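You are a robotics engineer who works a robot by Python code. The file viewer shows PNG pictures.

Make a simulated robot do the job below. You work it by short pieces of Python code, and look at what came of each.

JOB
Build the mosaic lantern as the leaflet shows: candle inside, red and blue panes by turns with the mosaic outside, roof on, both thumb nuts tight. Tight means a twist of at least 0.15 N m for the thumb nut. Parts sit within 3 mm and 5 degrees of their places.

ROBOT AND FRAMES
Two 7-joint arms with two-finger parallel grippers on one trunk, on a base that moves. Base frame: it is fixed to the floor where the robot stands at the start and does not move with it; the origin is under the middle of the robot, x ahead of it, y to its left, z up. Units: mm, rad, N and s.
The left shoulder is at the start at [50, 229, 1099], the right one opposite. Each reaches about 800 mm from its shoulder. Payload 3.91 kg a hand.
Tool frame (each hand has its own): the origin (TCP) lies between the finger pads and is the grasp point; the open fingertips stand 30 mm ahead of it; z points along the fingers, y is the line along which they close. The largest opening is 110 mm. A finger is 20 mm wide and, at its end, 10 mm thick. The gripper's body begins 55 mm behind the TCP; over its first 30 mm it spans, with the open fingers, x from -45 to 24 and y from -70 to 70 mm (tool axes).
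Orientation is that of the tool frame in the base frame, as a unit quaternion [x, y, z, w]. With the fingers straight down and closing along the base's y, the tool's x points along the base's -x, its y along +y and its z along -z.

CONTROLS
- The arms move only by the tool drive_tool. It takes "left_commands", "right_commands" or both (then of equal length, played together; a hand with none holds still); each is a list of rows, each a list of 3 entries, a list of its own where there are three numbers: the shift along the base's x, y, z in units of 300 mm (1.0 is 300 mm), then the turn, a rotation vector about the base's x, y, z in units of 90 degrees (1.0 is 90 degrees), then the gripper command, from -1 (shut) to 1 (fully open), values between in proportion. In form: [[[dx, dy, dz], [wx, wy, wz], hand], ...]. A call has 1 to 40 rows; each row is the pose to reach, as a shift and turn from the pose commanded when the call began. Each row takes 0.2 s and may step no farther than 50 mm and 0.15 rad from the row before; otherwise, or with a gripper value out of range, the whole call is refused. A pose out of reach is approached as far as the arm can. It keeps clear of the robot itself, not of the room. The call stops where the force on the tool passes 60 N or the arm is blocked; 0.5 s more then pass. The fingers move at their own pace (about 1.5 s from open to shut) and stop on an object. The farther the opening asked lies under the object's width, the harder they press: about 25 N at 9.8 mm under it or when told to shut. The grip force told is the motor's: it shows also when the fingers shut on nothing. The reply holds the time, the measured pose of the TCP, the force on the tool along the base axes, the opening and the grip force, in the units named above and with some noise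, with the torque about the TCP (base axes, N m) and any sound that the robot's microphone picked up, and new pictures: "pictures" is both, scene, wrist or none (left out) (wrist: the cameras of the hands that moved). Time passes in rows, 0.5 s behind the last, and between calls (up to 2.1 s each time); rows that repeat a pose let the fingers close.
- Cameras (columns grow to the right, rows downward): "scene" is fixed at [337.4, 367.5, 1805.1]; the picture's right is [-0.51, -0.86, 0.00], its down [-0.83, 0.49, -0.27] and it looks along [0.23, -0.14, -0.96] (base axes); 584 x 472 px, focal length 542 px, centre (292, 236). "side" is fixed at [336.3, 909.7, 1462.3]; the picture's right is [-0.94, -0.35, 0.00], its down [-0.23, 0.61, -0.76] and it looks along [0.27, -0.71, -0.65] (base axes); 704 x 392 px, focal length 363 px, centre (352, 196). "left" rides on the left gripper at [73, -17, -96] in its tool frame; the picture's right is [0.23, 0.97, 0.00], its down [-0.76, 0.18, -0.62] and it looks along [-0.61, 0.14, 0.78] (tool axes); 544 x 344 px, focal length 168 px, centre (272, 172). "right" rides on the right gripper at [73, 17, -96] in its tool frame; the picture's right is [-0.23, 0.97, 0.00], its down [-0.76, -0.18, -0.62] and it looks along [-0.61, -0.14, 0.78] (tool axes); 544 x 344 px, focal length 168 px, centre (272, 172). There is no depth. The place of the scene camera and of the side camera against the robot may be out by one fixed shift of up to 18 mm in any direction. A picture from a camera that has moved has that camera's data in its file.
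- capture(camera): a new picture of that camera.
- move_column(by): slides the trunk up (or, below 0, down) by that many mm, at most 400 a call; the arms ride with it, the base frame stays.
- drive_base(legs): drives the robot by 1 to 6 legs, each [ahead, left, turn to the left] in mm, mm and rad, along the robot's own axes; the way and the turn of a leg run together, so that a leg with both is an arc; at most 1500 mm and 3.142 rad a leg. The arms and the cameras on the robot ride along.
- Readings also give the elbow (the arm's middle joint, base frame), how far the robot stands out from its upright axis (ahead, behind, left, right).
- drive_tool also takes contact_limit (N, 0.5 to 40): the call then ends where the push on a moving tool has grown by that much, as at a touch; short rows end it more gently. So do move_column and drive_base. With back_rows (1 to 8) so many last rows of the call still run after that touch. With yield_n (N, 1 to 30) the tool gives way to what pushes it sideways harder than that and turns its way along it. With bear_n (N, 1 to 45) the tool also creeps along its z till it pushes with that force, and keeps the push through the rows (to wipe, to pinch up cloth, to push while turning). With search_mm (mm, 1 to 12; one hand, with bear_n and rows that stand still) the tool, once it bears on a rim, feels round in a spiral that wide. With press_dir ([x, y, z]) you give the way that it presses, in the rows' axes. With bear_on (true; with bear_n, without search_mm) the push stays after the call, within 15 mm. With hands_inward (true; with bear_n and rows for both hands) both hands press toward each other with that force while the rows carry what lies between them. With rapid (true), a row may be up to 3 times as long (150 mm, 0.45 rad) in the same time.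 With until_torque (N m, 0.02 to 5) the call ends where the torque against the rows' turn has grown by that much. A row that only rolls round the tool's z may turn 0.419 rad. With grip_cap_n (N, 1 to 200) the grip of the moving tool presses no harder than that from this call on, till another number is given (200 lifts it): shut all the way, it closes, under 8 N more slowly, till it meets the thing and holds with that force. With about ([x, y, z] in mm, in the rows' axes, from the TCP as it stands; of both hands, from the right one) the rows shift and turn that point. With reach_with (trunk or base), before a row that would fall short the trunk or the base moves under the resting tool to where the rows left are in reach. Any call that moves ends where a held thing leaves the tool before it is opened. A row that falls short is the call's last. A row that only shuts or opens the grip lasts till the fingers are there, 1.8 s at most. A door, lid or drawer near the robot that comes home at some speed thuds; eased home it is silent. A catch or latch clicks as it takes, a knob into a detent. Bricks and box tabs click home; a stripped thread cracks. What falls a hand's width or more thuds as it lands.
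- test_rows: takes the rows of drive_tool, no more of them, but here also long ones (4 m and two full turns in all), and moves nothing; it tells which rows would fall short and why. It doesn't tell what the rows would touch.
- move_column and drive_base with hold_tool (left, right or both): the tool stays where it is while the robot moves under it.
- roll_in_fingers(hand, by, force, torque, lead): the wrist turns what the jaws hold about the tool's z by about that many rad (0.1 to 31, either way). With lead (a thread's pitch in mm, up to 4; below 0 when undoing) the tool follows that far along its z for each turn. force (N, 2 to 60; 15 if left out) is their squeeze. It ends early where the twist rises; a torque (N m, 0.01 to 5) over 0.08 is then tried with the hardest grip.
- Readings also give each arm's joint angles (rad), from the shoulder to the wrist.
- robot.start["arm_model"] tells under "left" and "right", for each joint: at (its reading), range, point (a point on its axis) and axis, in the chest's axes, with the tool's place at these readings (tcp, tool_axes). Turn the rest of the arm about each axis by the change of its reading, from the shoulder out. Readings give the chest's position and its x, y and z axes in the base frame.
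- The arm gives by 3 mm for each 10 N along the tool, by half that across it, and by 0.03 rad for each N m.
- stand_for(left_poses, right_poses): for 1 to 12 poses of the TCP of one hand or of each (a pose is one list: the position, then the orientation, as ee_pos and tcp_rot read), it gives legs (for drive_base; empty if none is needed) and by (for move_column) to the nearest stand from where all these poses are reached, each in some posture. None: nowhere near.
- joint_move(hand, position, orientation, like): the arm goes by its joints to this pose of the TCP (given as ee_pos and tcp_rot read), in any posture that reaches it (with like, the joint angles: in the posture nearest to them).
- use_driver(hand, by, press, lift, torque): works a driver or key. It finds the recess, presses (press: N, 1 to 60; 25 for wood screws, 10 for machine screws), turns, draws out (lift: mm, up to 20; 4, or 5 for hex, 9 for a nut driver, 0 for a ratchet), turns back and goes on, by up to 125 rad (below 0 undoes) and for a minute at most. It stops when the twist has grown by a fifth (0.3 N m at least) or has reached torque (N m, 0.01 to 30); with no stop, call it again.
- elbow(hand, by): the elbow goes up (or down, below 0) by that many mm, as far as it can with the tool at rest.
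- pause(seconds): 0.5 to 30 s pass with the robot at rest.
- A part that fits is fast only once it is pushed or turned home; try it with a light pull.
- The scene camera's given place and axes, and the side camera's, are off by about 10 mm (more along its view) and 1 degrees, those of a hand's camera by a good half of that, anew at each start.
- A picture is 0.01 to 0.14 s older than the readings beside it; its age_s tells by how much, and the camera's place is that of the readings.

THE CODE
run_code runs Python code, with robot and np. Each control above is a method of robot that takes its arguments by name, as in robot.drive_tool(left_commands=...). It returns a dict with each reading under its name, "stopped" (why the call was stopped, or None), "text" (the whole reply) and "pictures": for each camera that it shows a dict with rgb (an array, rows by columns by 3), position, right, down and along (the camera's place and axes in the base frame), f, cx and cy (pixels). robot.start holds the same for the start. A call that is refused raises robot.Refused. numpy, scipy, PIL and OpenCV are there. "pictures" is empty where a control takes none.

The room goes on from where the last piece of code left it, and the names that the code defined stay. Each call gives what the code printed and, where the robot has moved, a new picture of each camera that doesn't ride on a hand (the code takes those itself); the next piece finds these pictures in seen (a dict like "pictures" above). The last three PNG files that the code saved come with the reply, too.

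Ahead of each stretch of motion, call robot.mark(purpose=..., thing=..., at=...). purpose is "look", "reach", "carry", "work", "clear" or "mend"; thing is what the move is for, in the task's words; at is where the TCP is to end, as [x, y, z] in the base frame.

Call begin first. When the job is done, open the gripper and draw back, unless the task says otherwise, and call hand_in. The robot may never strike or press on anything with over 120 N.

Request:
begin()

```text
The code runs in /workdir/runs/start0.
t: 0.0
left_ee_pos: [324.1, 263.9, 1018.6]
left_tcp_rot: [-0.001, 1.0, 0.0, 0.0]
left_wrist_force: [0.2, 0.1, 0.1]
left_wrist_torque: [0.05, -0.01, -0.05]
left_width: 110.0
left_grip_force: 0.1
left_joint angles: [-0.365, 2.128, 0.613, 2.26, 2.087, -1.382, 0.909]
left_elbow: [125.1, 485.5, 1256.7]
right_ee_pos: [353.1, 4.4, 1142.7]
right_tcp_rot: [0.0, 1.0, 0.0, 0.0]
right_wrist_force: [-0.4, -1.2, 0.4]
right_wrist_torque: [0.02, 0.0, 0.01]
right_width: 109.5
right_grip_force: 0.2
right_joint angles: [1.904, 0.188, -1.182, 1.63, -1.185, 1.976, -1.553]
right_elbow: [335.6, -269.0, 1208.0]
trunk travel left (down, up): [-319.0, 184.0]
robot x, y, heading: [1.8, 0.1, 0.004]
stands out: [409.0, 295.0, 559.0, 331.0]
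chest position: [-0.2, -0.4, 1098.7]
chest axes: [[1.0, 0.0, 0.0], [0.0, 1.0, 0.0], [0.0, 0.0, 1.0]]
at 0 s; pictures: scene, side
```

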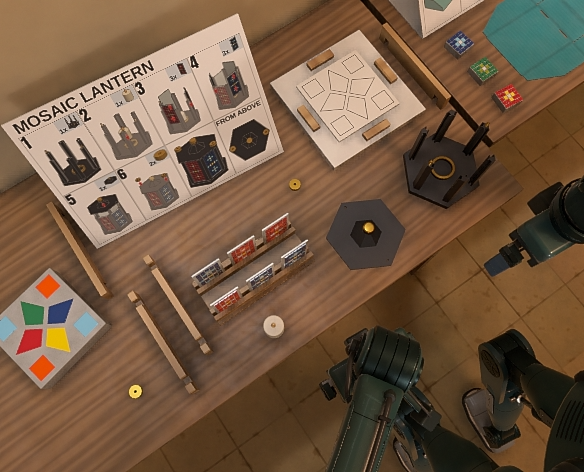

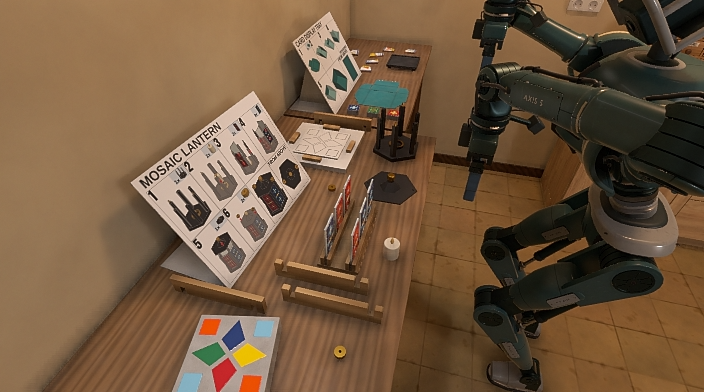

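```python
import numpy as np, cv2
from PIL import Image
print(robot.start.keys())
print(robot.start['arm_model'])
P={}
for c in ['scene','side','left','right']:
    r=robot.capture(camera=c)
    P[c]=r['pictures'][c]
    print(c,{k:v for k,v in P[c].items() if k!='rgb'})
def crop(p,box,s,name):
    im=Image.fromarray(p['rgb'] if isinstance(p,dict) else p).crop(box)
    im=im.resize((int(im.width*s),int(im.height*s)),Image.LANCZOS); im.save(name)
crop(P['scene'],(0,0,300,260),4,'a.png')
crop(P['left'],(0,0,544,344),2,'b.png')
crop(P['right'],(0,0,544,344),2,'c.png')
```

```text
dict_keys(['stopped', 'text', 't', 'left_ee_pos', 'left_tcp_rot', 'left_wrist_force', 'left_wrist_torque', 'left_width', 'left_grip_force', 'left_joint angles', 'left_elbow', 'right_ee_pos', 'right_tcp_rot', 'right_wrist_force', 'right_wrist_torque', 'right_width', 'right_grip_force', 'right_joint angles', 'right_elbow', 'trunk travel left (down, up)', 'robot x, y, heading', 'stands out', 'chest position', 'chest axes', 'pictures', 'arm_model'])
{'left': {'at': [-0.36408, 2.12721, 0.61226, 2.26072, 2.08724, -1.38248, 0.90984], 'range': [[-1.15192, 2.96706], [-0.40143, 2.56563], [-2.56563, 2.56563], [0.03491, 2.51327], [-2.86234, 2.86234], [-2.00713, 2.00713], [-3.00197, 3.00197]], 'point': [[50.0, 164.6, 0.0], [50.0, 229.0, 0.0], [67.5, 308.0, 45.9], [127.1, 486.2, 156.3], [199.9, 421.0, 148.0], [323.1, 263.0, 109.9], [323.2, 263.0, 54.9]], 'axis': [[0.0, -1.0, 0.0], [0.9345, 0.0, -0.356], [-0.188, -0.8492, -0.4935], [0.2897, 0.4321, -0.854], [-0.6041, 0.7746, 0.1871], [-0.7886, -0.6149, -0.0005], [-0.0005, -0.0002, 1.0]], 'slides': [False, False, False, False, False, False, False], 'tcp': [323.2, 263.1, -80.1], 'tool_axes': [[-1.0, -0.0012, -0.0005], [-0.0012, 1.0, 0.0001], [0.0005, 0.0002, -1.0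]]}, 'right': {'at': [1.90468, 0.18815, -1.18246, 1.63049, -1.18473, 1.97606, -1.55334], 'range': [[-1.15192, 2.96706], [-0.40143, 2.56563], [-2.56563, 2.56563], [0.03491, 2.51327], [-2.86234, 2.86234], [-2.00713, 2.00713], [-3.00197, 3.00197]], 'point': [[50.0, -164.6, 0.0], [50.0, -229.0, 0.0], [136.3, -246.4, 29.9], [338.5, -268.8, 108.1], [355.6, -183.3, 152.9], [352.3, 4.2, 233.4], [352.3, 4.2, 178.4]], 'axis': [[0.0, -1.0, 0.0], [0.3277, 0.0, -0.9448], [0.9281, -0.1871, 0.3219], [-0.3702, -0.372, 0.8512], [-0.0159, 0.9187, 0.3946], [-0.9999, -0.0173, 0.0], [0.0, 0.0004, -1.0]], 'slides': [False, False, False, False, False, False, False], 'tcp': [352.3, 4.2, 43.4], 'tool_axes': [[-1.0, 0.0002, 0.0], [0.0002, 1.0, 0.0004], [0.0, 0.0004, -1.0]]}}
scene {'position': array([ 337.4,  367.5, 1805.1]), 'right': array([-0.5075, -0.8616,  0.    ]), 'down': array([-0.8293,  0.4885, -0.2714]), 'along': array([ 0.2338, -0.1377, -0.9625]), 'f': 541.6, 'cx': 292.0, 'cy': 236.0, 'age_s': 0.124}
side {'position': array([ 336.3,  909.7, 1462.3]), 'right': array([-0.9367, -0.3503,  0.    ]), 'down': array([-0.227 ,  0.607 , -0.7616]), 'along': array([ 0.2667, -0.7133, -0.6481]), 'f': 363.0, 'cx': 352.0, 'cy': 196.0, 'age_s': 0.115}
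left {'position': array([ 250.8,  245. , 1113.9]), 'right': array([-0.2278,  0.9737, -0.0011]), 'down': array([0.7608, 0.1786, 0.6239]), 'along': array([ 0.6077,  0.1414, -0.7815]), 'f': 167.7, 'cx': 272.0, 'cy': 172.0, 'age_s': 0.11}
right {'position': array([ 279. ,   20.7, 1237.2]), 'right': array([2.276e-01, 9.738e-01, 7.000e-04]), 'down': array([ 0.7621, -0.1785,  0.6225]), 'along': array([ 0.6062, -0.141 , -0.7827]), 'f': 167.7, 'cx': 272.0, 'cy': 172.0, 'age_s': 0.141}
at 0 s; pictures: a.png, b.png, c.png
```

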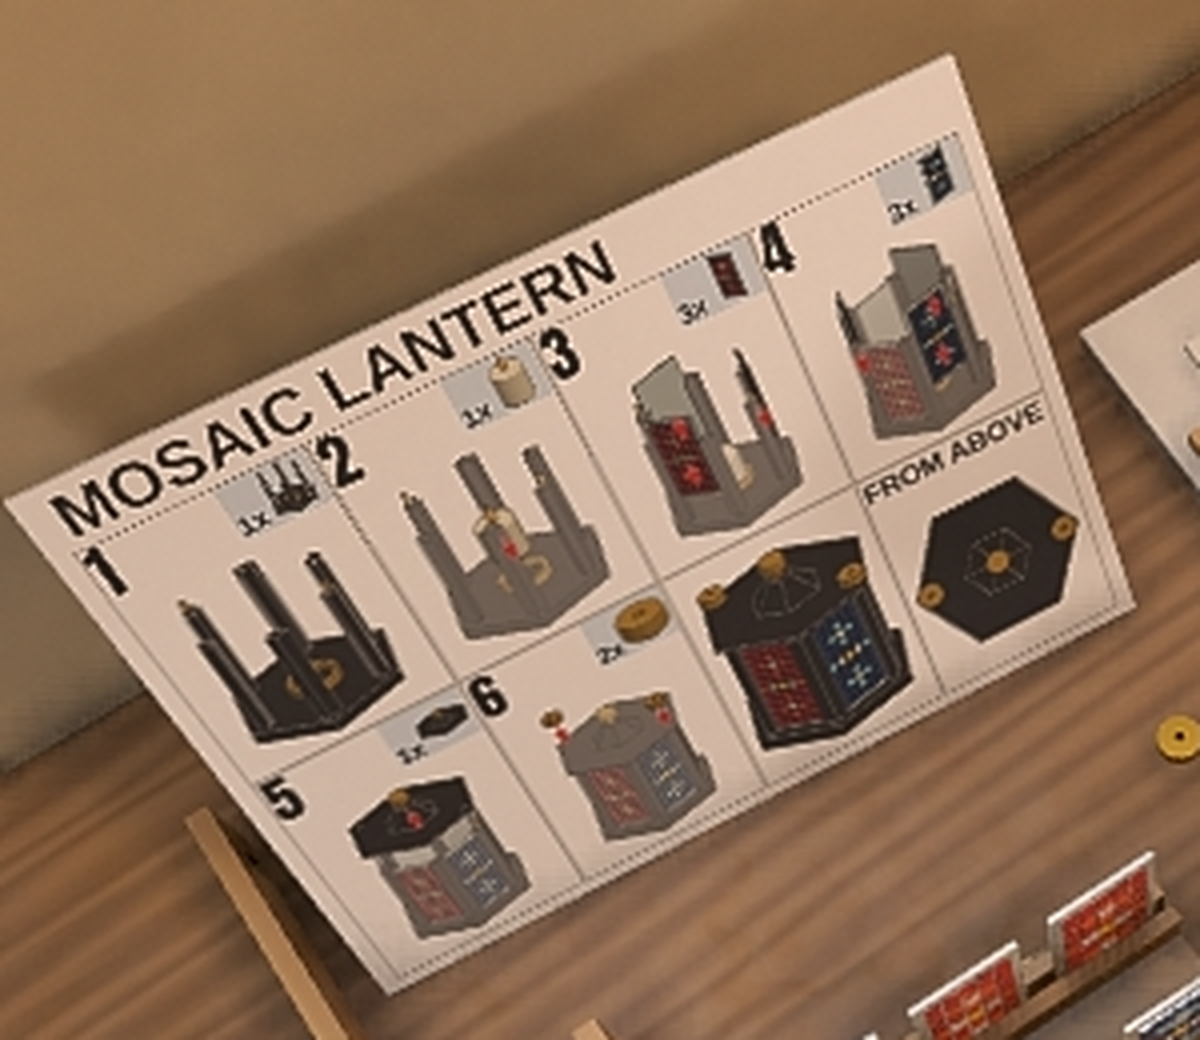

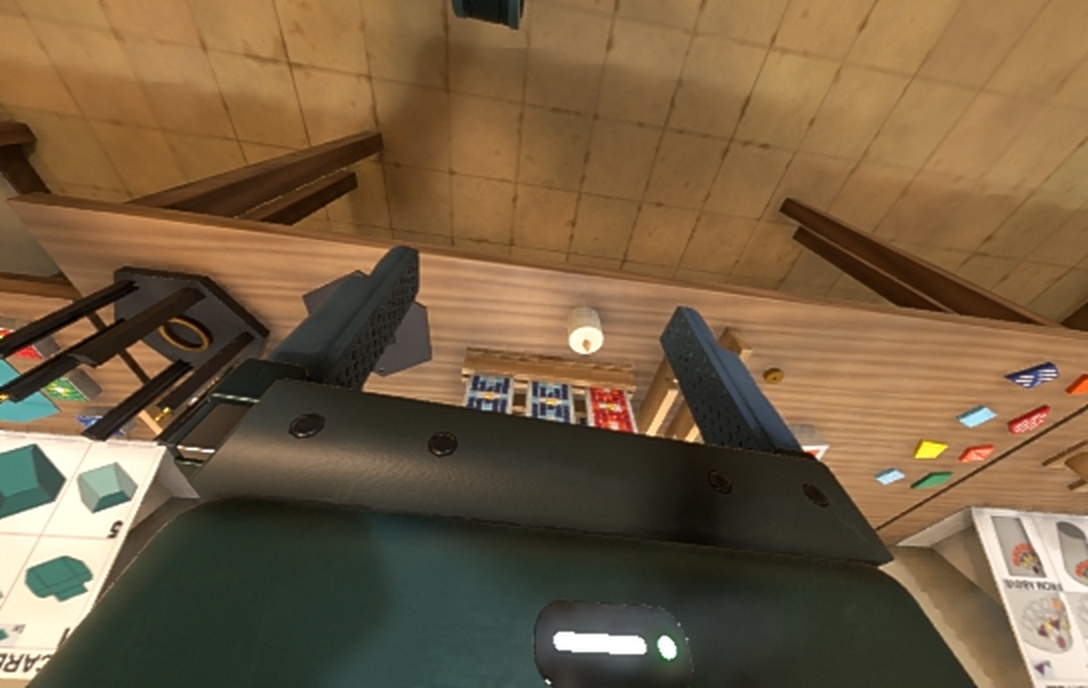

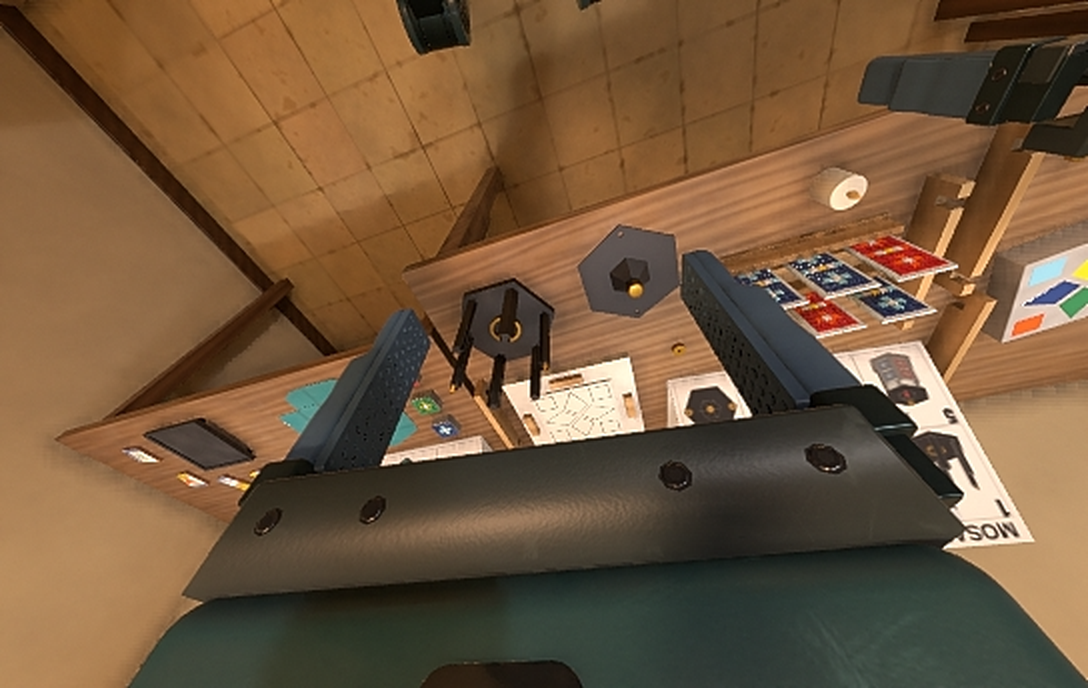

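```python
def avg(c,n=8):
    ims=[];
    for i in range(n):
        p=robot.capture(camera=c)['pictures'][c]; ims.append(p['rgb'].astype(float))
    p=dict(p); p['rgb']=np.clip(np.mean(ims,0),0,255).astype(np.uint8); p['sd']=np.std(ims,0).mean()
    return p
for c in P: P[c]=avg(c); print(c,P[c]['sd'],P[c]['position'])
def crop(p,box,s,name,g=1.0,grid=0):
    a=p['rgb'] if isinstance(p,dict) else p
    a=(255*(a/255.)**g).astype(np.uint8)
    im=Image.fromarray(a).crop(box)
    im=im.resize((int(im.width*s),int(im.height*s)),Image.BICUBIC)
    if grid:
        from PIL import ImageDraw
        d=ImageDraw.Draw(im)
        for x in range((box[0]//grid+1)*grid,box[2],grid):
            X=(x-box[0]+.5)*s; d.line([(X,0),(X,8)],fill=(0,255,0)); d.text((X+2,8),str(x),fill=(0,255,0))
        for y in range((box[1]//grid+1)*grid,box[3],grid):
            Y=(y-box[1]+.5)*s; d.line([(0,Y),(8,Y)],fill=(0,255,0)); d.text((10,Y-5),str(y),fill=(0,255,0))
    im.save(name); return im
crop(P['scene'],(315,95,515,285),5,'a.png',0.6,10)
crop(P['scene'],(175,195,325,345),7,'b.png',0.8,10)
crop(P['side'],(300,90,440,290),5,'c.png',0.7,10)
```

```text
scene 0.6893880027738722 [ 337.4  367.5 1805.1]
side 0.6878189708623909 [ 336.3  909.7 1462.3]
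left 3.605089297066871 [ 250.8  245.  1113.9]
right 5.4659848248703 [ 279.    20.7 1237.2]
at 0 s; pictures: a.png, b.png, c.png
```

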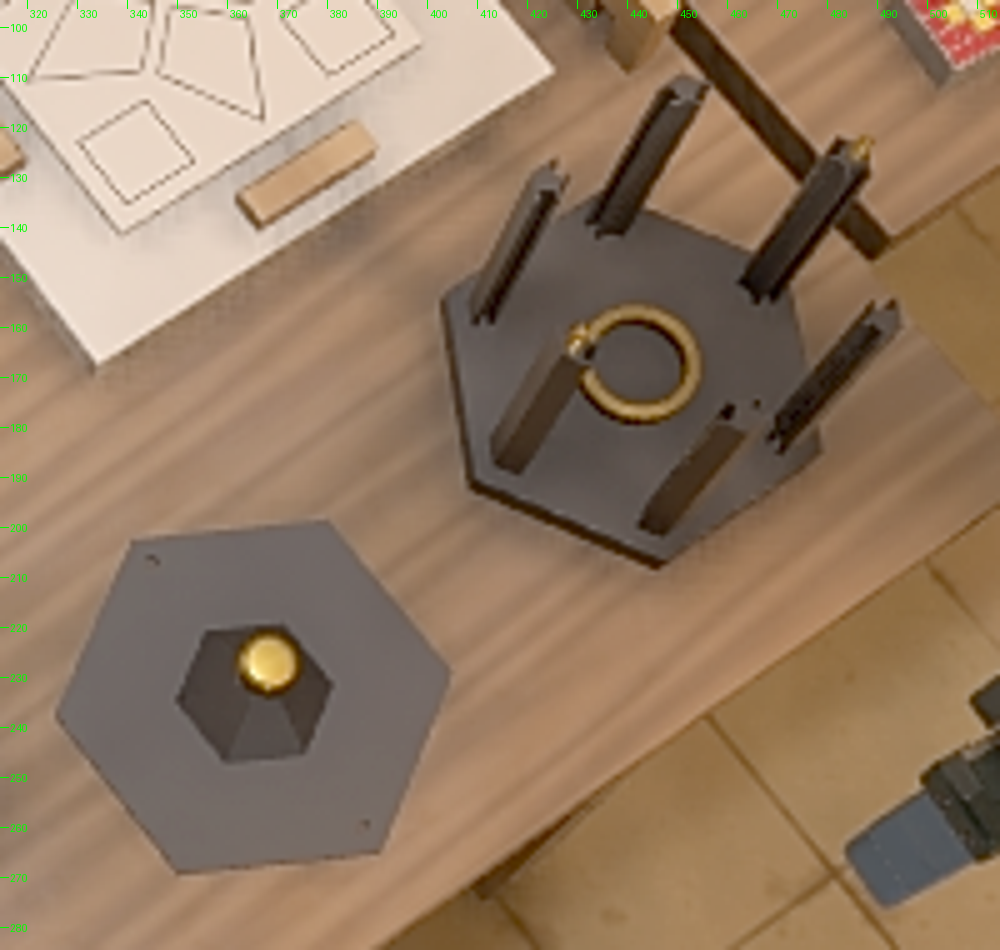

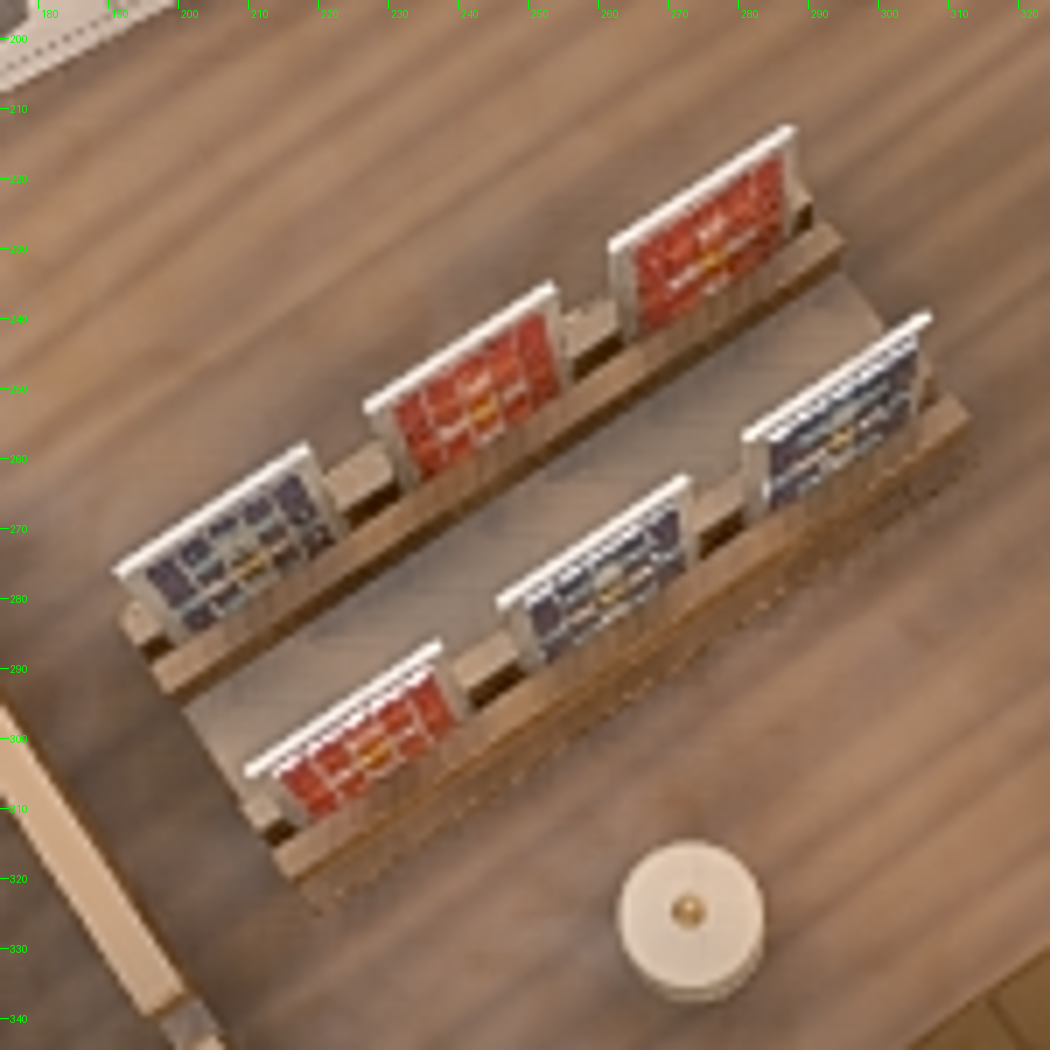

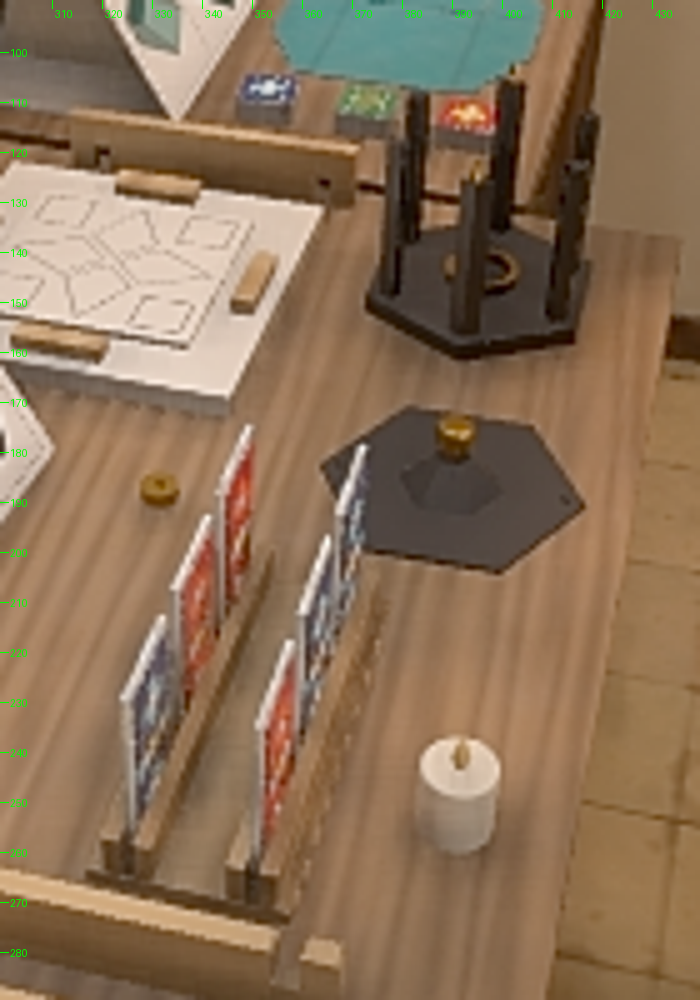

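```python
crop(P['right'],(215,100,355,215),8,'a.png',0.6,10)
crop(P['left'],(0,110,230,240),5,'b.png',0.6,10)
crop(P['right'],(350,20,544,180),6,'c.png',0.8,10)
```

```text
at 0 s; pictures: a.png, b.png, c.png
```

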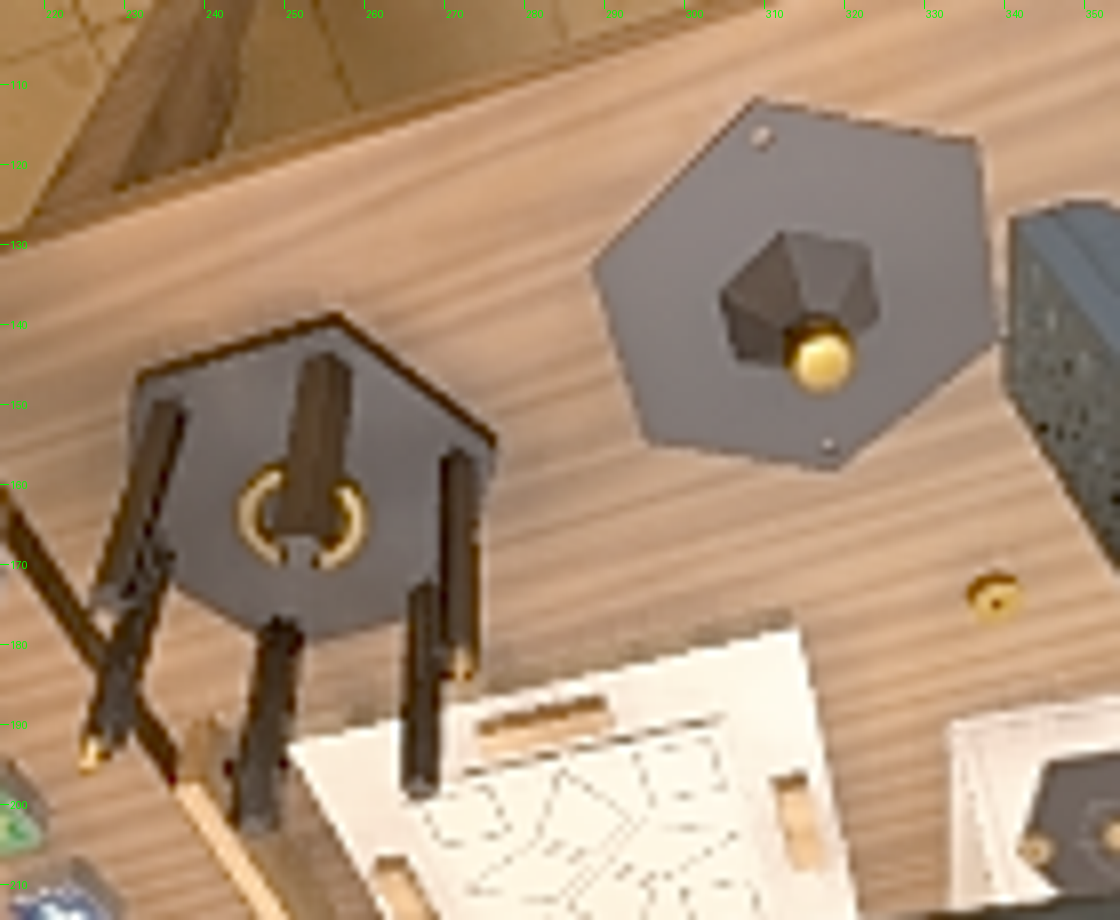

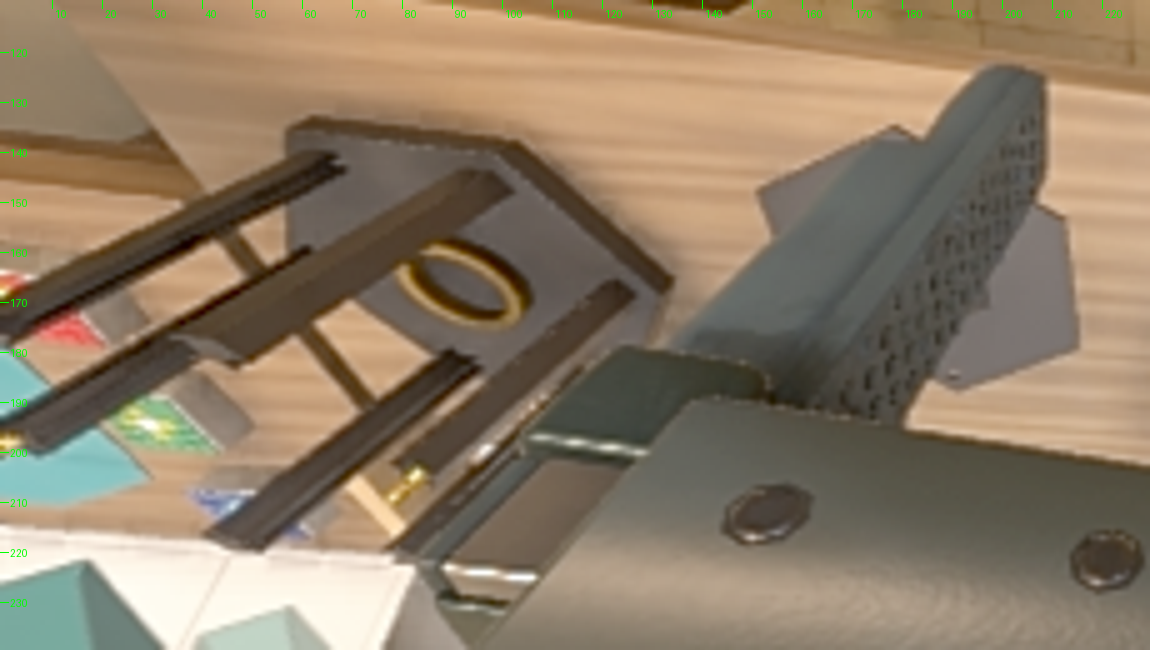

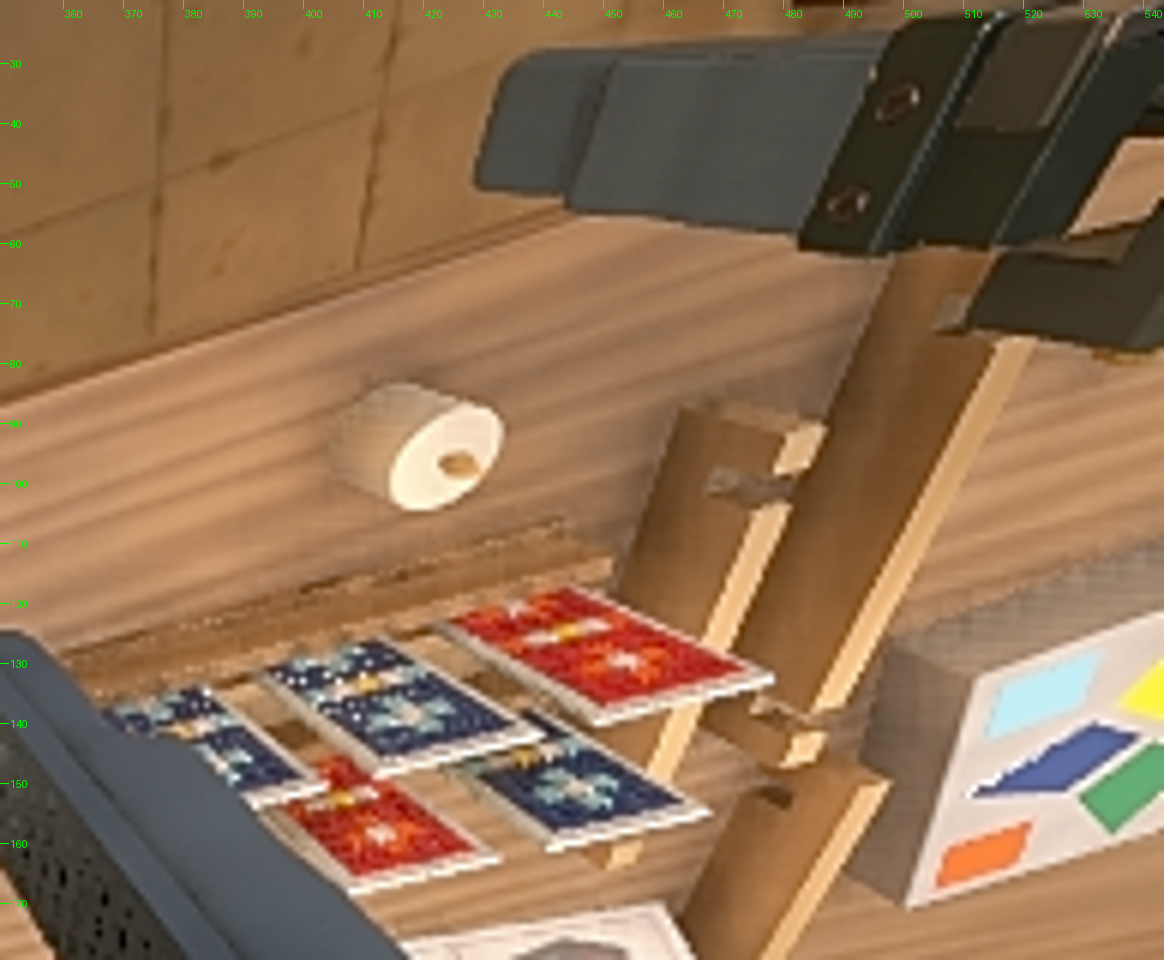

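```python
from scipy.spatial.transform import Rotation as Rot
from scipy.optimize import least_squares
np.set_printoptions(precision=2,suppress=True,linewidth=160)
def camR(p):
    R=np.stack([p['right'],p['down'],p['along']],1); u,s,v=np.linalg.svd(R); return u@v
def corr(p,e):
    R=camR(p); return p['position']+R@e[:3], R@Rot.from_rotvec(e[3:6]).as_matrix()
def proj(p,X,e=np.zeros(6)):
    c,R=corr(p,e); q=(np.asarray(X,float)-c)@R
    return np.stack([p['cx']+p['f']*q[...,0]/q[...,2],p['cy']+p['f']*q[...,1]/q[...,2]],-1)
def ray(p,uv,e=np.zeros(6)):
    c,R=corr(p,e); d=R@np.array([(uv[0]-p['cx'])/p['f'],(uv[1]-p['cy'])/p['f'],1]); return c,d/np.linalg.norm(d)
def onz(p,uv,z,e=np.zeros(6)):
    c,d=ray(p,uv,e); return c+d*(z-c[2])/d[2]
def tri(rs):
    A=sum(np.eye(3)-np.outer(d,d) for c,d in rs); b=sum((np.eye(3)-np.outer(d,d))@c for c,d in rs); return np.linalg.solve(A,b)
V={'scene0':('scene',P['scene']),'side0':('side',P['side']),'left0':('left',P['left']),'right0':('right',P['right'])}
OBS=[]
def add(v,o,s,**k):
    for n,xy in k.items(): OBS.append((v,n,np.array(o)+np.array(xy)/s))
add('scene0',(315,95),5,R1=(132,541),R2=(329,521),R3=(451,672),R4=(381,852),R5=(178,874),R6=(55,714),knob=(270,662),H1=(152,560),H4=(367,825),S1=(579,338),S2=(864,145),W1=(97,364),W2=(553,70),ring=(639,363),B1=(474,482),B2=(660,563),B3=(822,450),B0=(444,299))
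add('right0',(215,100),8,R4=(757,98),R5=(975,140),R6=(997,340),R1=(838,469),R2=(647,441),R3=(592,265),knob=(822,360),H4=(761,135),H1=(828,444),nut1=(995,600),W1=(797,628),W2=(290,745),S1=(461,670),S2=(89,762),ring=(303,520),B1=(496,449),B2=(335,323),B3=(135,383))
add('side0',(300,90),5,R4=(585,505),R5=(499,573),R1=(320,466),R2=(410,405),R3=(531,425),knob=(456,425),nut1=(160,484),S1=(477,170),S2=(513,66),W1=(230,398),W2=(324,207),candle=(460,770),ring=(482,267),
 F1a=(126,697),F1b=(162,617),F2a=(177,590),F2b=(209,516),F3a=(221,494),F3b=(250,427),N1a=(260,725),N1b=(291,641),N2a=(303,613),N2b=(329,538),N3a=(340,514),N3b=(364,446))
add('scene0',(175,195),7,F1a=(116,574),F1b=(308,447),F2a=(366,409),F2b=(553,286),F3a=(610,248),F3b=(793,129),N1a=(246,774),N1b=(440,645),N2a=(498,604),N2b=(688,479),N3a=(744,438),N3b=(930,316),candle=(691,913))
add('right0',(350,20),6,N1a=(773,679),N1b=(597,723),N2a=(541,737),N2b=(381,775),N3a=(322,786),F1a=(710,813),F1b=(551,847),F2a=(500,858),F2b=(352,892),candle=(446,456))
add('left0',(0,110),5,R3=(757,190),R4=(895,125),R5=(1067,216),R6=(1080,346),R1=(960,391),H1=(955,375),ring=(462,286),S1=(390,497),B1=(670,290),B2=(503,152),B3=(287,130))
crop(P['scene'],(115,370,155,410),12,'a.png',1,10)
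crop(P['scene'],(275,165,315,205),12,'b.png',1,10)
a=crop(P['left'],(220,140,410,230),6,'c.png',0.8,10)
i1=crop(P['scene'],(115,370,155,410),10,'a.png',1,10);i2=crop(P['scene'],(275,165,315,205),10,'a.png',1,10);i3=crop(P['side'],(320,332,360,372),10,'a.png',1,10)
Image.fromarray(np.hstack([i1,i2,i3])).save('a.png')
crop(P['side'],(440,0,540,210),5,'b.png',0.6,10)
```

```text
at 0 s; pictures: c.png, a.png, b.png
```

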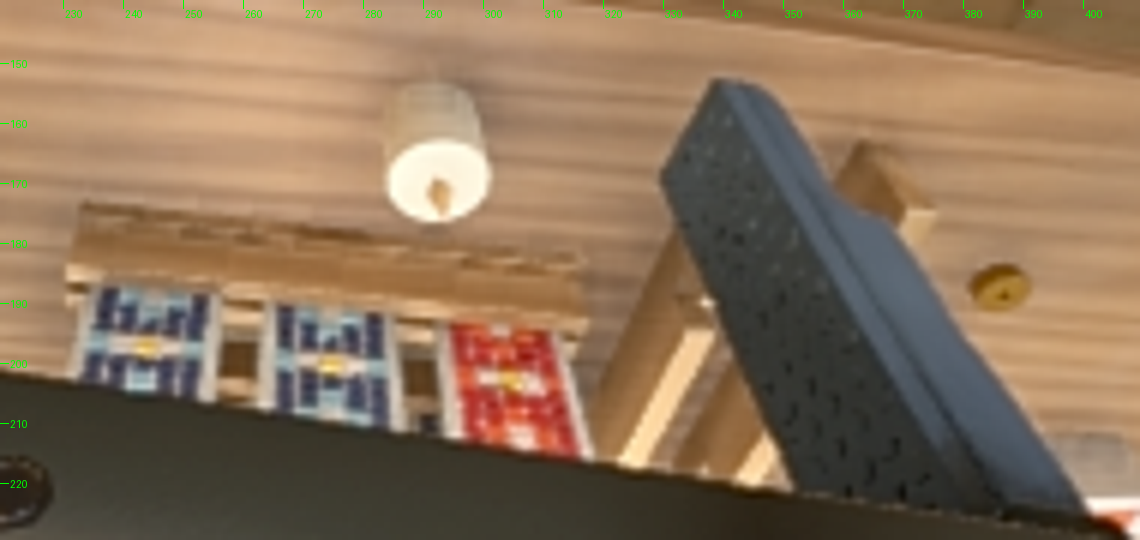

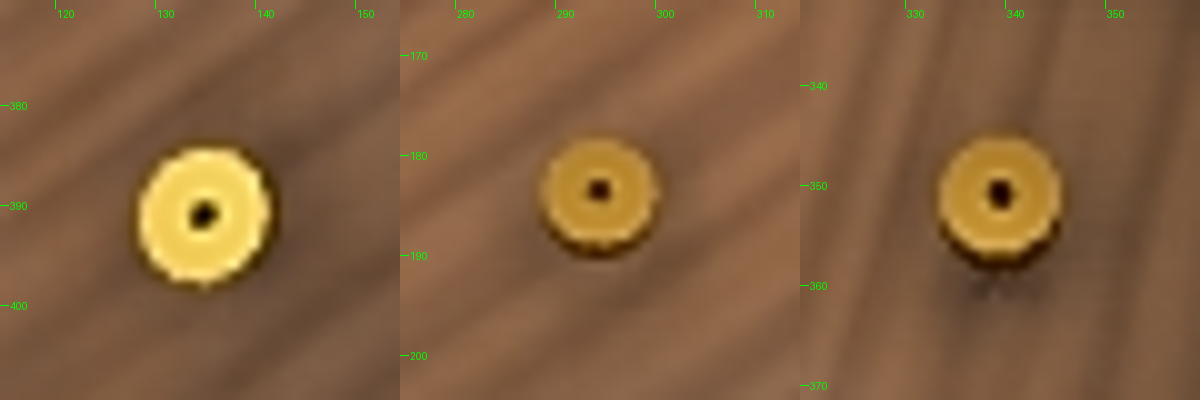

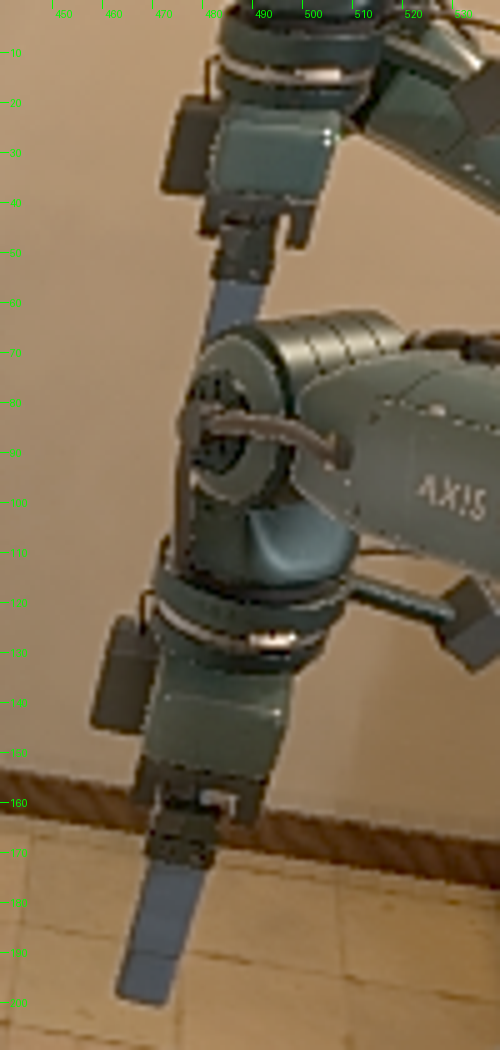

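```python
add('scene0',(115,370),10,nut2=(204,215)); add('scene0',(275,165),10,nut1=(199,190)); add('side0',(320,332),10,nut2=(200,193))
add('left0',(220,140),6,nut2=(1004,290),candle=(438,181))
CAMS=['scene','side','left','right']
def ba(OBS,known={},verbose=True):
    names=sorted({n for v,n,uv in OBS if sum(o[1]==n for o in OBS)>1 or n in known})
    X0=np.array([known[n] if n in known else tri([ray(V[v][1],uv) for v,m,uv in OBS if m==n]) for n in names])
    ob=[o for o in OBS if o[1] in names]
    def res(x):
        E=x[:24].reshape(4,6); X=x[24:].reshape(-1,3); r=[]
        for v,n,uv in ob: r+=list((proj(V[v][1],X[names.index(n)],E[CAMS.index(V[v][0])])-uv)/0.4)
        for i in range(4): r+=list(E[i,:3]/(12 if i<2 else 3.5))+list(E[i,3:]/(0.012 if i<2 else 0.006))
        for n in known: r+=list((X[names.index(n)]-known[n])/1.5)
        for grp in (['R1','R2','R3','R4','R5','R6'],[a+b+c for a in 'FN' for b in '123' for c in 'ab'],['nut1','nut2'],['S1','S2'],['B1','B2','B3']):
            z=np.array([X[names.index(n),2] for n in grp]); r+=list((z-z.mean())/0.3)
        return np.array(r)
    s=least_squares(res,np.r_[np.zeros(24),X0.ravel()],loss='soft_l1',x_scale='jac')
    E=dict(zip(CAMS,s.x[:24].reshape(4,6))); X=dict(zip(names,s.x[24:].reshape(-1,3)))
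    if verbose:
        for c in E: print(c,E[c][:3],np.degrees(E[c][3:]))
        for n in X: print(n,X[n],[ (v,np.round(np.linalg.norm(proj(V[v][1],X[n],E[V[v][0]])-uv),1).item()) for v,m,uv in ob if m==n])
    return E,X
E,X=ba(OBS)
for h in ['left','right']:
    t=np.array(robot.start[h+'_ee_pos'])
    for c in CAMS:
        print(h,c,proj(P[c],[t+[sx*10,sy,-30] for sy in (-65,-55,55,65) for sx in (-1,1)],E[c]).round(1).tolist())
```

```text
scene [-1.15 -8.95 -1.15] [ 0.1  -0.32 -0.67]
side [-12.92 -13.19  -6.65] [-0.84  0.2   0.15]
left [-1.74 -0.53 -2.49] [0.03 0.02 0.19]
right [ 2.25 -2.17  1.83] [-0.08  0.05 -0.14]
B1 [559.29 -24.75 797.42] [('scene0', 0.2), ('right0', 0.6), ('left0', 1.1)]
B2 [494.32 -70.42 797.46] [('scene0', 0.3), ('right0', 0.5), ('left0', 0.0)]
B3 [ 501.87 -152.49  797.53] [('scene0', 0.2), ('right0', 0.3), ('left0', 0.5)]
F1a [591.45 422.41 903.54] [('side0', 0.6), ('scene0', 0.3), ('right0', 0.0)]
F1b [596.22 368.21 903.46] [('side0', 0.5), ('scene0', 0.4), ('right0', 0.3)]
F2a [597.33 350.54 903.49] [('side0', 0.1), ('scene0', 0.1), ('right0', 0.1)]
F2b [602.27 296.15 903.51] [('side0', 0.1), ('scene0', 0.3), ('right0', 0.3)]
F3a [603.6  278.68 903.48] [('side0', 0.2), ('scene0', 0.1)]
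F3b [608.32 223.78 903.47] [('side0', 0.1), ('scene0', 0.1)]
H1 [597.27 100.67 785.77] [('scene0', 0.4), ('right0', 0.5), ('left0', 0.2)]
H4 [462.87  85.4  790.45] [('scene0', 0.1), ('right0', 0.1)]
N1a [532.17 417.03 903.5 ] [('side0', 0.4), ('scene0', 0.5), ('right0', 0.2)]
N1b [536.9  362.8  903.48] [('side0', 0.2), ('scene0', 0.2), ('right0', 0.3)]
N2a [538.53 345.23 903.52] [('side0', 0.5), ('scene0', 0.3), ('right0', 0.4)]
N2b [542.96 291.21 903.55] [('side0', 0.1), ('scene0', 0.4), ('right0', 0.5)]
N3a [544.52 272.94 903.43] [('side0', 0.4), ('scene0', 0.5), ('right0', 0.5)]
N3b [549.01 218.43 903.48] [('side0', 0.1), ('scene0', 0.1)]
R1 [608.58 103.31 785.85] [('scene0', 0.3), ('right0', 0.4), ('side0', 0.2), ('left0', 0.2)]
R2 [576.4   30.04 785.92] [('scene0', 0.0), ('right0', 0.6), ('side0', 0.7)]
R3 [499.04  22.08 785.86] [('scene0', 0.1), ('right0', 0.2), ('side0', 0.2), ('left0', 0.1)]
R4 [451.58  85.6  785.87] [('scene0', 0.2), ('right0', 0.1), ('side0', 0.3), ('left0', 0.3)]
R5 [483.1  157.85 785.73] [('scene0', 0.1), ('right0', 0.4), ('side0', 0.4), ('left0', 0.5)]
R6 [562.08 165.9  785.82] [('scene0', 0.1), ('right0', 0.3), ('left0', 0.2)]
S1 [559.54 -39.57 922.43] [('scene0', 0.5), ('right0', 0.3), ('side0', 1.0), ('left0', 0.6)]
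S2 [ 571.45 -170.19  922.44] [('scene0', 0.2), ('right0', 0.1), ('side0', 0.3)]
W1 [675.39  80.23 802.17] [('scene0', 0.0), ('right0', 0.1), ('side0', 0.1)]
W2 [ 693.51 -150.59  802.91] [('scene0', 0.1), ('right0', 0.0), ('side0', 0.1)]
candle [459.15 339.94 824.6 ] [('side0', 0.7), ('scene0', 0.4), ('right0', 0.4), ('left0', 0.4)]
knob [529.89  93.69 829.92] [('scene0', 0.1), ('right0', 0.1), ('side0', 0.2)]
nut1 [687.07 164.52 794.7 ] [('right0', 0.4), ('side0', 0.4), ('scene0', 0.1)]
nut2 [483.89 612.42 794.69] [('scene0', 0.2), ('side0', 0.1), ('left0', 0.1)]
ring [ 566.52 -105.06  808.69] [('scene0', 0.1), ('right0', 0.6), ('side0', 0.1), ('left0', 0.2)]
left scene [[400.4, 351.1], [393.1, 339.2], [394.7, 354.5], [387.5, 342.6], [331.0, 392.9], [324.0, 380.5], [325.1, 396.5], [318.1, 384.1]]
left side [[476.6, 167.0], [467.5, 165.1], [476.1, 169.5], [467.0, 167.6], [470.4, 200.5], [460.3, 198.2], [469.8, 203.6], [459.6, 201.3]]
left left [[199.0, 124.5], [199.9, 146.2], [212.0, 127.2], [211.8, 148.5], [338.6, 153.6], [328.9, 170.8], [348.8, 155.7], [338.4, 172.6]]
left right [[431.2, 32.1], [425.4, 53.3], [441.2, 29.5], [434.6, 51.0], [560.9, -2.2], [545.9, 23.2], [572.8, -5.3], [557.0, 20.4]]
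right scene [[569.2, 227.5], [560.0, 215.2], [563.2, 231.0], [554.0, 218.7], [495.9, 271.1], [487.0, 258.2], [489.7, 274.8], [480.8, 261.9]]
right side [[486.6, 68.0], [478.5, 67.0], [486.2, 69.5], [478.1, 68.4], [482.2, 87.2], [473.3, 85.9], [481.8, 89.0], [472.8, 87.7]]
right left [[-3003.0, 342.4], [-1627.5, 359.5], [-2647.5, 345.4], [-1482.4, 360.5], [-737.4, 361.6], [-483.8, 367.1], [-649.0, 362.3], [-426.0, 367.5]]
right right [[194.9, 157.8], [205.7, 175.1], [205.5, 155.6], [215.5, 173.2], [336.9, 128.5], [336.6, 150.4], [350.4, 125.7], [349.0, 148.0]]
at 0 s; pictures: none, as the robot has not moved
```

```python
r=robot.capture(camera='left'); print(r['text']); print([k for k in r])
for uv in [(315+200,95+102),(315+74,95+190),(175+131,345)]: print(onz(P['scene'],uv,783,E['scene']))
R0=Rot.from_quat([0,1,0,0])
def ori(psi): return Rot.from_euler('z',psi,degrees=True)*R0
def pose(p,psi): return list(map(float,p))+list(map(float,ori(psi).as_quat()))
L=[pose((459,340,840),0),pose((594,395,900),-85),pose((594,395,1050),-85),pose((622,-100,1050),95),pose((622,-100,900),95),pose((599,-151,1050),35),pose((599,-151,900),35),pose((590,-54,1050),-205),pose((484,612,815),0),pose((687,164,815),0),pose((571,-170,940),0)]
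try:
    r=robot.stand_for(left_poses=L); print(r['text'])
except Exception as e: print(e)
# table legs on floor, from left cam
for uv in [(190,70),(395,103),(177,90)]: print(onz(P['left'],uv,0,E['left']))
# leaflet
for a,b in [((1,123),(131,183)),((238,14),(254,92)),((97,248),(228,289)),((284,151),(311,182))]:
    print(tri([ray(P['scene'],a,E['scene']),ray(P['side'],b,E['side'])]))
# knees
print(tri([ray(P['scene'],(500,345),E['scene']),ray(P['side'],(492,238),E['side'])]))
```

```text
taken
['stopped', 'text', 'taken', 'pictures']
[ 447.13 -207.11  783.  ]
[421.71 108.81 783.  ]
[402.94 303.9  783.  ]
legs: [[150.0, 0.0, 0.0], [0.0, 0.0, -0.524]]
by: 0.0
[ 493.21 -181.14    0.  ]
[ 387.34 1085.81    0.  ]
[ 621.01 -266.11    0.  ]
[ 917.55  560.73 1047.95]
[ 910.29  146.26 1046.48]
[767.86 564.85 789.22]
[766.96 144.23 776.71]
[ 182.02 -122.39  472.09]
at 0 s; pictures: scene, side
```

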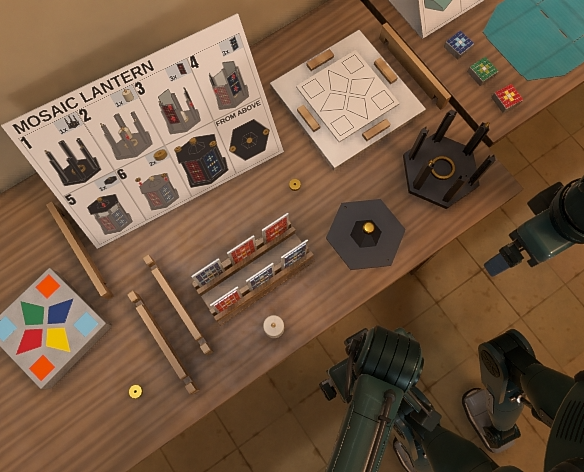

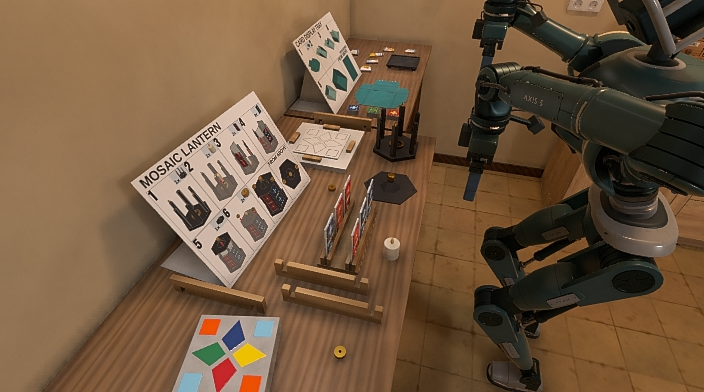

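```python
AM=robot.start['arm_model']
def fk(h,q,full=False):
    m=AM[h]; R=np.eye(3); t=np.zeros(3); pts=[]
    for i in range(7):
        a=np.array(m['axis'][i]); a/=np.linalg.norm(a); p=np.array(m['point'][i]); pts.append(R@p+t)
        Ri=Rot.from_rotvec(a*(q[i]-m['at'][i])).as_matrix(); t=t+R@(p-Ri@p); R=R@Ri
    out=(R@np.array(m['tcp'])+t, R@np.array(m['tool_axes']).T)
    return out+(pts,) if full else out
def ik(h,p,R,q0,base=(0,0,0),cz=1098.7,w=0.3):
    Rb=Rot.from_euler('z',base[2]).as_matrix(); pc=Rb.T@(np.array(p)-[base[0],base[1],cz]); Rc=Rb.T@R
    rg=np.array(AM[h]['range'])
    def f(q):
        a,b=fk(h,q); return np.r_[a-pc,200*Rot.from_matrix(b@Rc.T).as_rotvec(),w*(q-q0)]
    s=least_squares(f,np.clip(q0,rg[:,0]+.031,rg[:,1]-.031),bounds=(rg[:,0]+.03,rg[:,1]-.03)); return s.x,np.linalg.norm(s.fun[:6])
q0=np.array(AM['left']['at'])
for base,cz in [((160,-90,0),1099),((160,-90,0),1160),((160,0,-0.35),1160)]:
    print(base,cz)
    for p in [(459,340,840),(594,395,913),(594,395,1050),(546,245,913),(546,245,1050),(622,-100,1050),(599,-151,1050),(599,-151,913),(510,-110,913),(484,612,815),(687,164,815)]:
        q,e=ik('left',p,ori(0).as_matrix(),q0,base,cz); print(p,q,round(e,1))
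```

```text
(160, -90, 0) 1099
(459, 340, 840) [-0.8   1.33  0.67  2.14  1.35 -1.53  0.42] 0.0
(594, 395, 913) [-0.7   1.97  0.43  1.56  1.89 -1.28  0.16] 0.0
(594, 395, 1050) [-0.48  2.04  0.51  1.45  1.98 -1.6   0.12] 0.0
(546, 245, 913) [-0.64  2.07  0.45  2.04  1.83 -1.18  0.69] 0.0
(546, 245, 1050) [-0.39  2.1   0.59  1.93  2.07 -1.52  0.6 ] 0.0
(622, -100, 1050) [-1.12  2.54  1.44  1.85  1.94 -1.26  1.23] 98.1
(599, -151, 1050) [-1.12  2.54  1.45  1.94  1.94 -1.15  1.32] 127.6
(599, -151, 913) [-1.12  2.54  1.13  2.05  1.79 -0.85  1.34] 142.0
(510, -110, 913) [-1.12  2.54  1.17  2.22  1.77 -0.96  1.51] 96.0
(484, 612, 815) [ 0.13  1.38 -0.14  1.    1.41 -1.46 -0.54] 0.0
(687, 164, 815) [-1.12  2.54  0.58  1.58  2.03 -0.82  0.63] 27.6
(160, -90, 0) 1160
(459, 340, 840) [-0.85  1.42  0.46  2.07  1.28 -1.28  0.45] 0.0
(594, 395, 913) [-0.87  1.99  0.43  1.54  1.88 -1.11  0.16] 0.0
(594, 395, 1050) [-0.55  1.99  0.47  1.53  1.93 -1.47  0.14] 0.0
(546, 245, 913) [-0.82  2.1   0.43  2.03  1.72 -1.01  0.73] 0.0
(546, 245, 1050) [-0.48  2.07  0.52  2.01  1.96 -1.38  0.64] 0.0
(622, -100, 1050) [-1.12  2.54  1.29  1.91  1.89 -1.12  1.24] 99.5
(599, -151, 1050) [-1.12  2.54  1.31  2.    1.88 -1.02  1.33] 129.7
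(599, -151, 913) [-1.12  2.54  0.99  2.09  1.72 -0.71  1.36] 159.7
(510, -110, 913) [-1.12  2.54  1.    2.25  1.65 -0.79  1.53] 114.2
(484, 612, 815) [ 0.22  1.26 -0.23  0.89  1.33 -1.38 -0.59] 0.0
(687, 164, 815) [-1.12  2.54  0.44  1.66  1.99 -0.59  0.65] 61.6
(160, 0, -0.35) 1160
(459, 340, 840) [-0.1   2.12 -1.01  2.4   1.04 -0.44  1.23] 0.0
(594, 395, 913) [-0.91  1.16  0.93  1.97  1.34 -1.65  0.42] 0.0
(594, 395, 1050) [ 0.37  2.28 -0.69  1.95  2.14 -1.18  0.24] 0.0
(546, 245, 913) [-0.19  2.05 -0.3   2.36  1.58 -0.89  1.1 ] 0.0
(546, 245, 1050) [ 0.28  2.18 -0.27  2.33  2.06 -1.23  0.86] 0.0
(622, -100, 1050) [-1.12  2.54  1.27  1.82  1.91 -1.28  1.49] 51.7
(599, -151, 1050) [-1.12  2.54  1.29  1.89  1.89 -1.16  1.56] 87.3
(599, -151, 913) [-1.12  2.54  0.95  2.    1.75 -0.78  1.59] 117.0
(510, -110, 913) [-1.12  2.54  0.97  2.2   1.67 -0.84  1.82] 89.5
(484, 612, 815) [-1.12  0.88  1.04  1.44  1.31 -1.37 -0.37] 0.0
(687, 164, 815) [-1.12  2.5   0.27  1.7   2.02 -0.58  0.91] 0.0
at 0 s; pictures: none, as the robot has not moved
```

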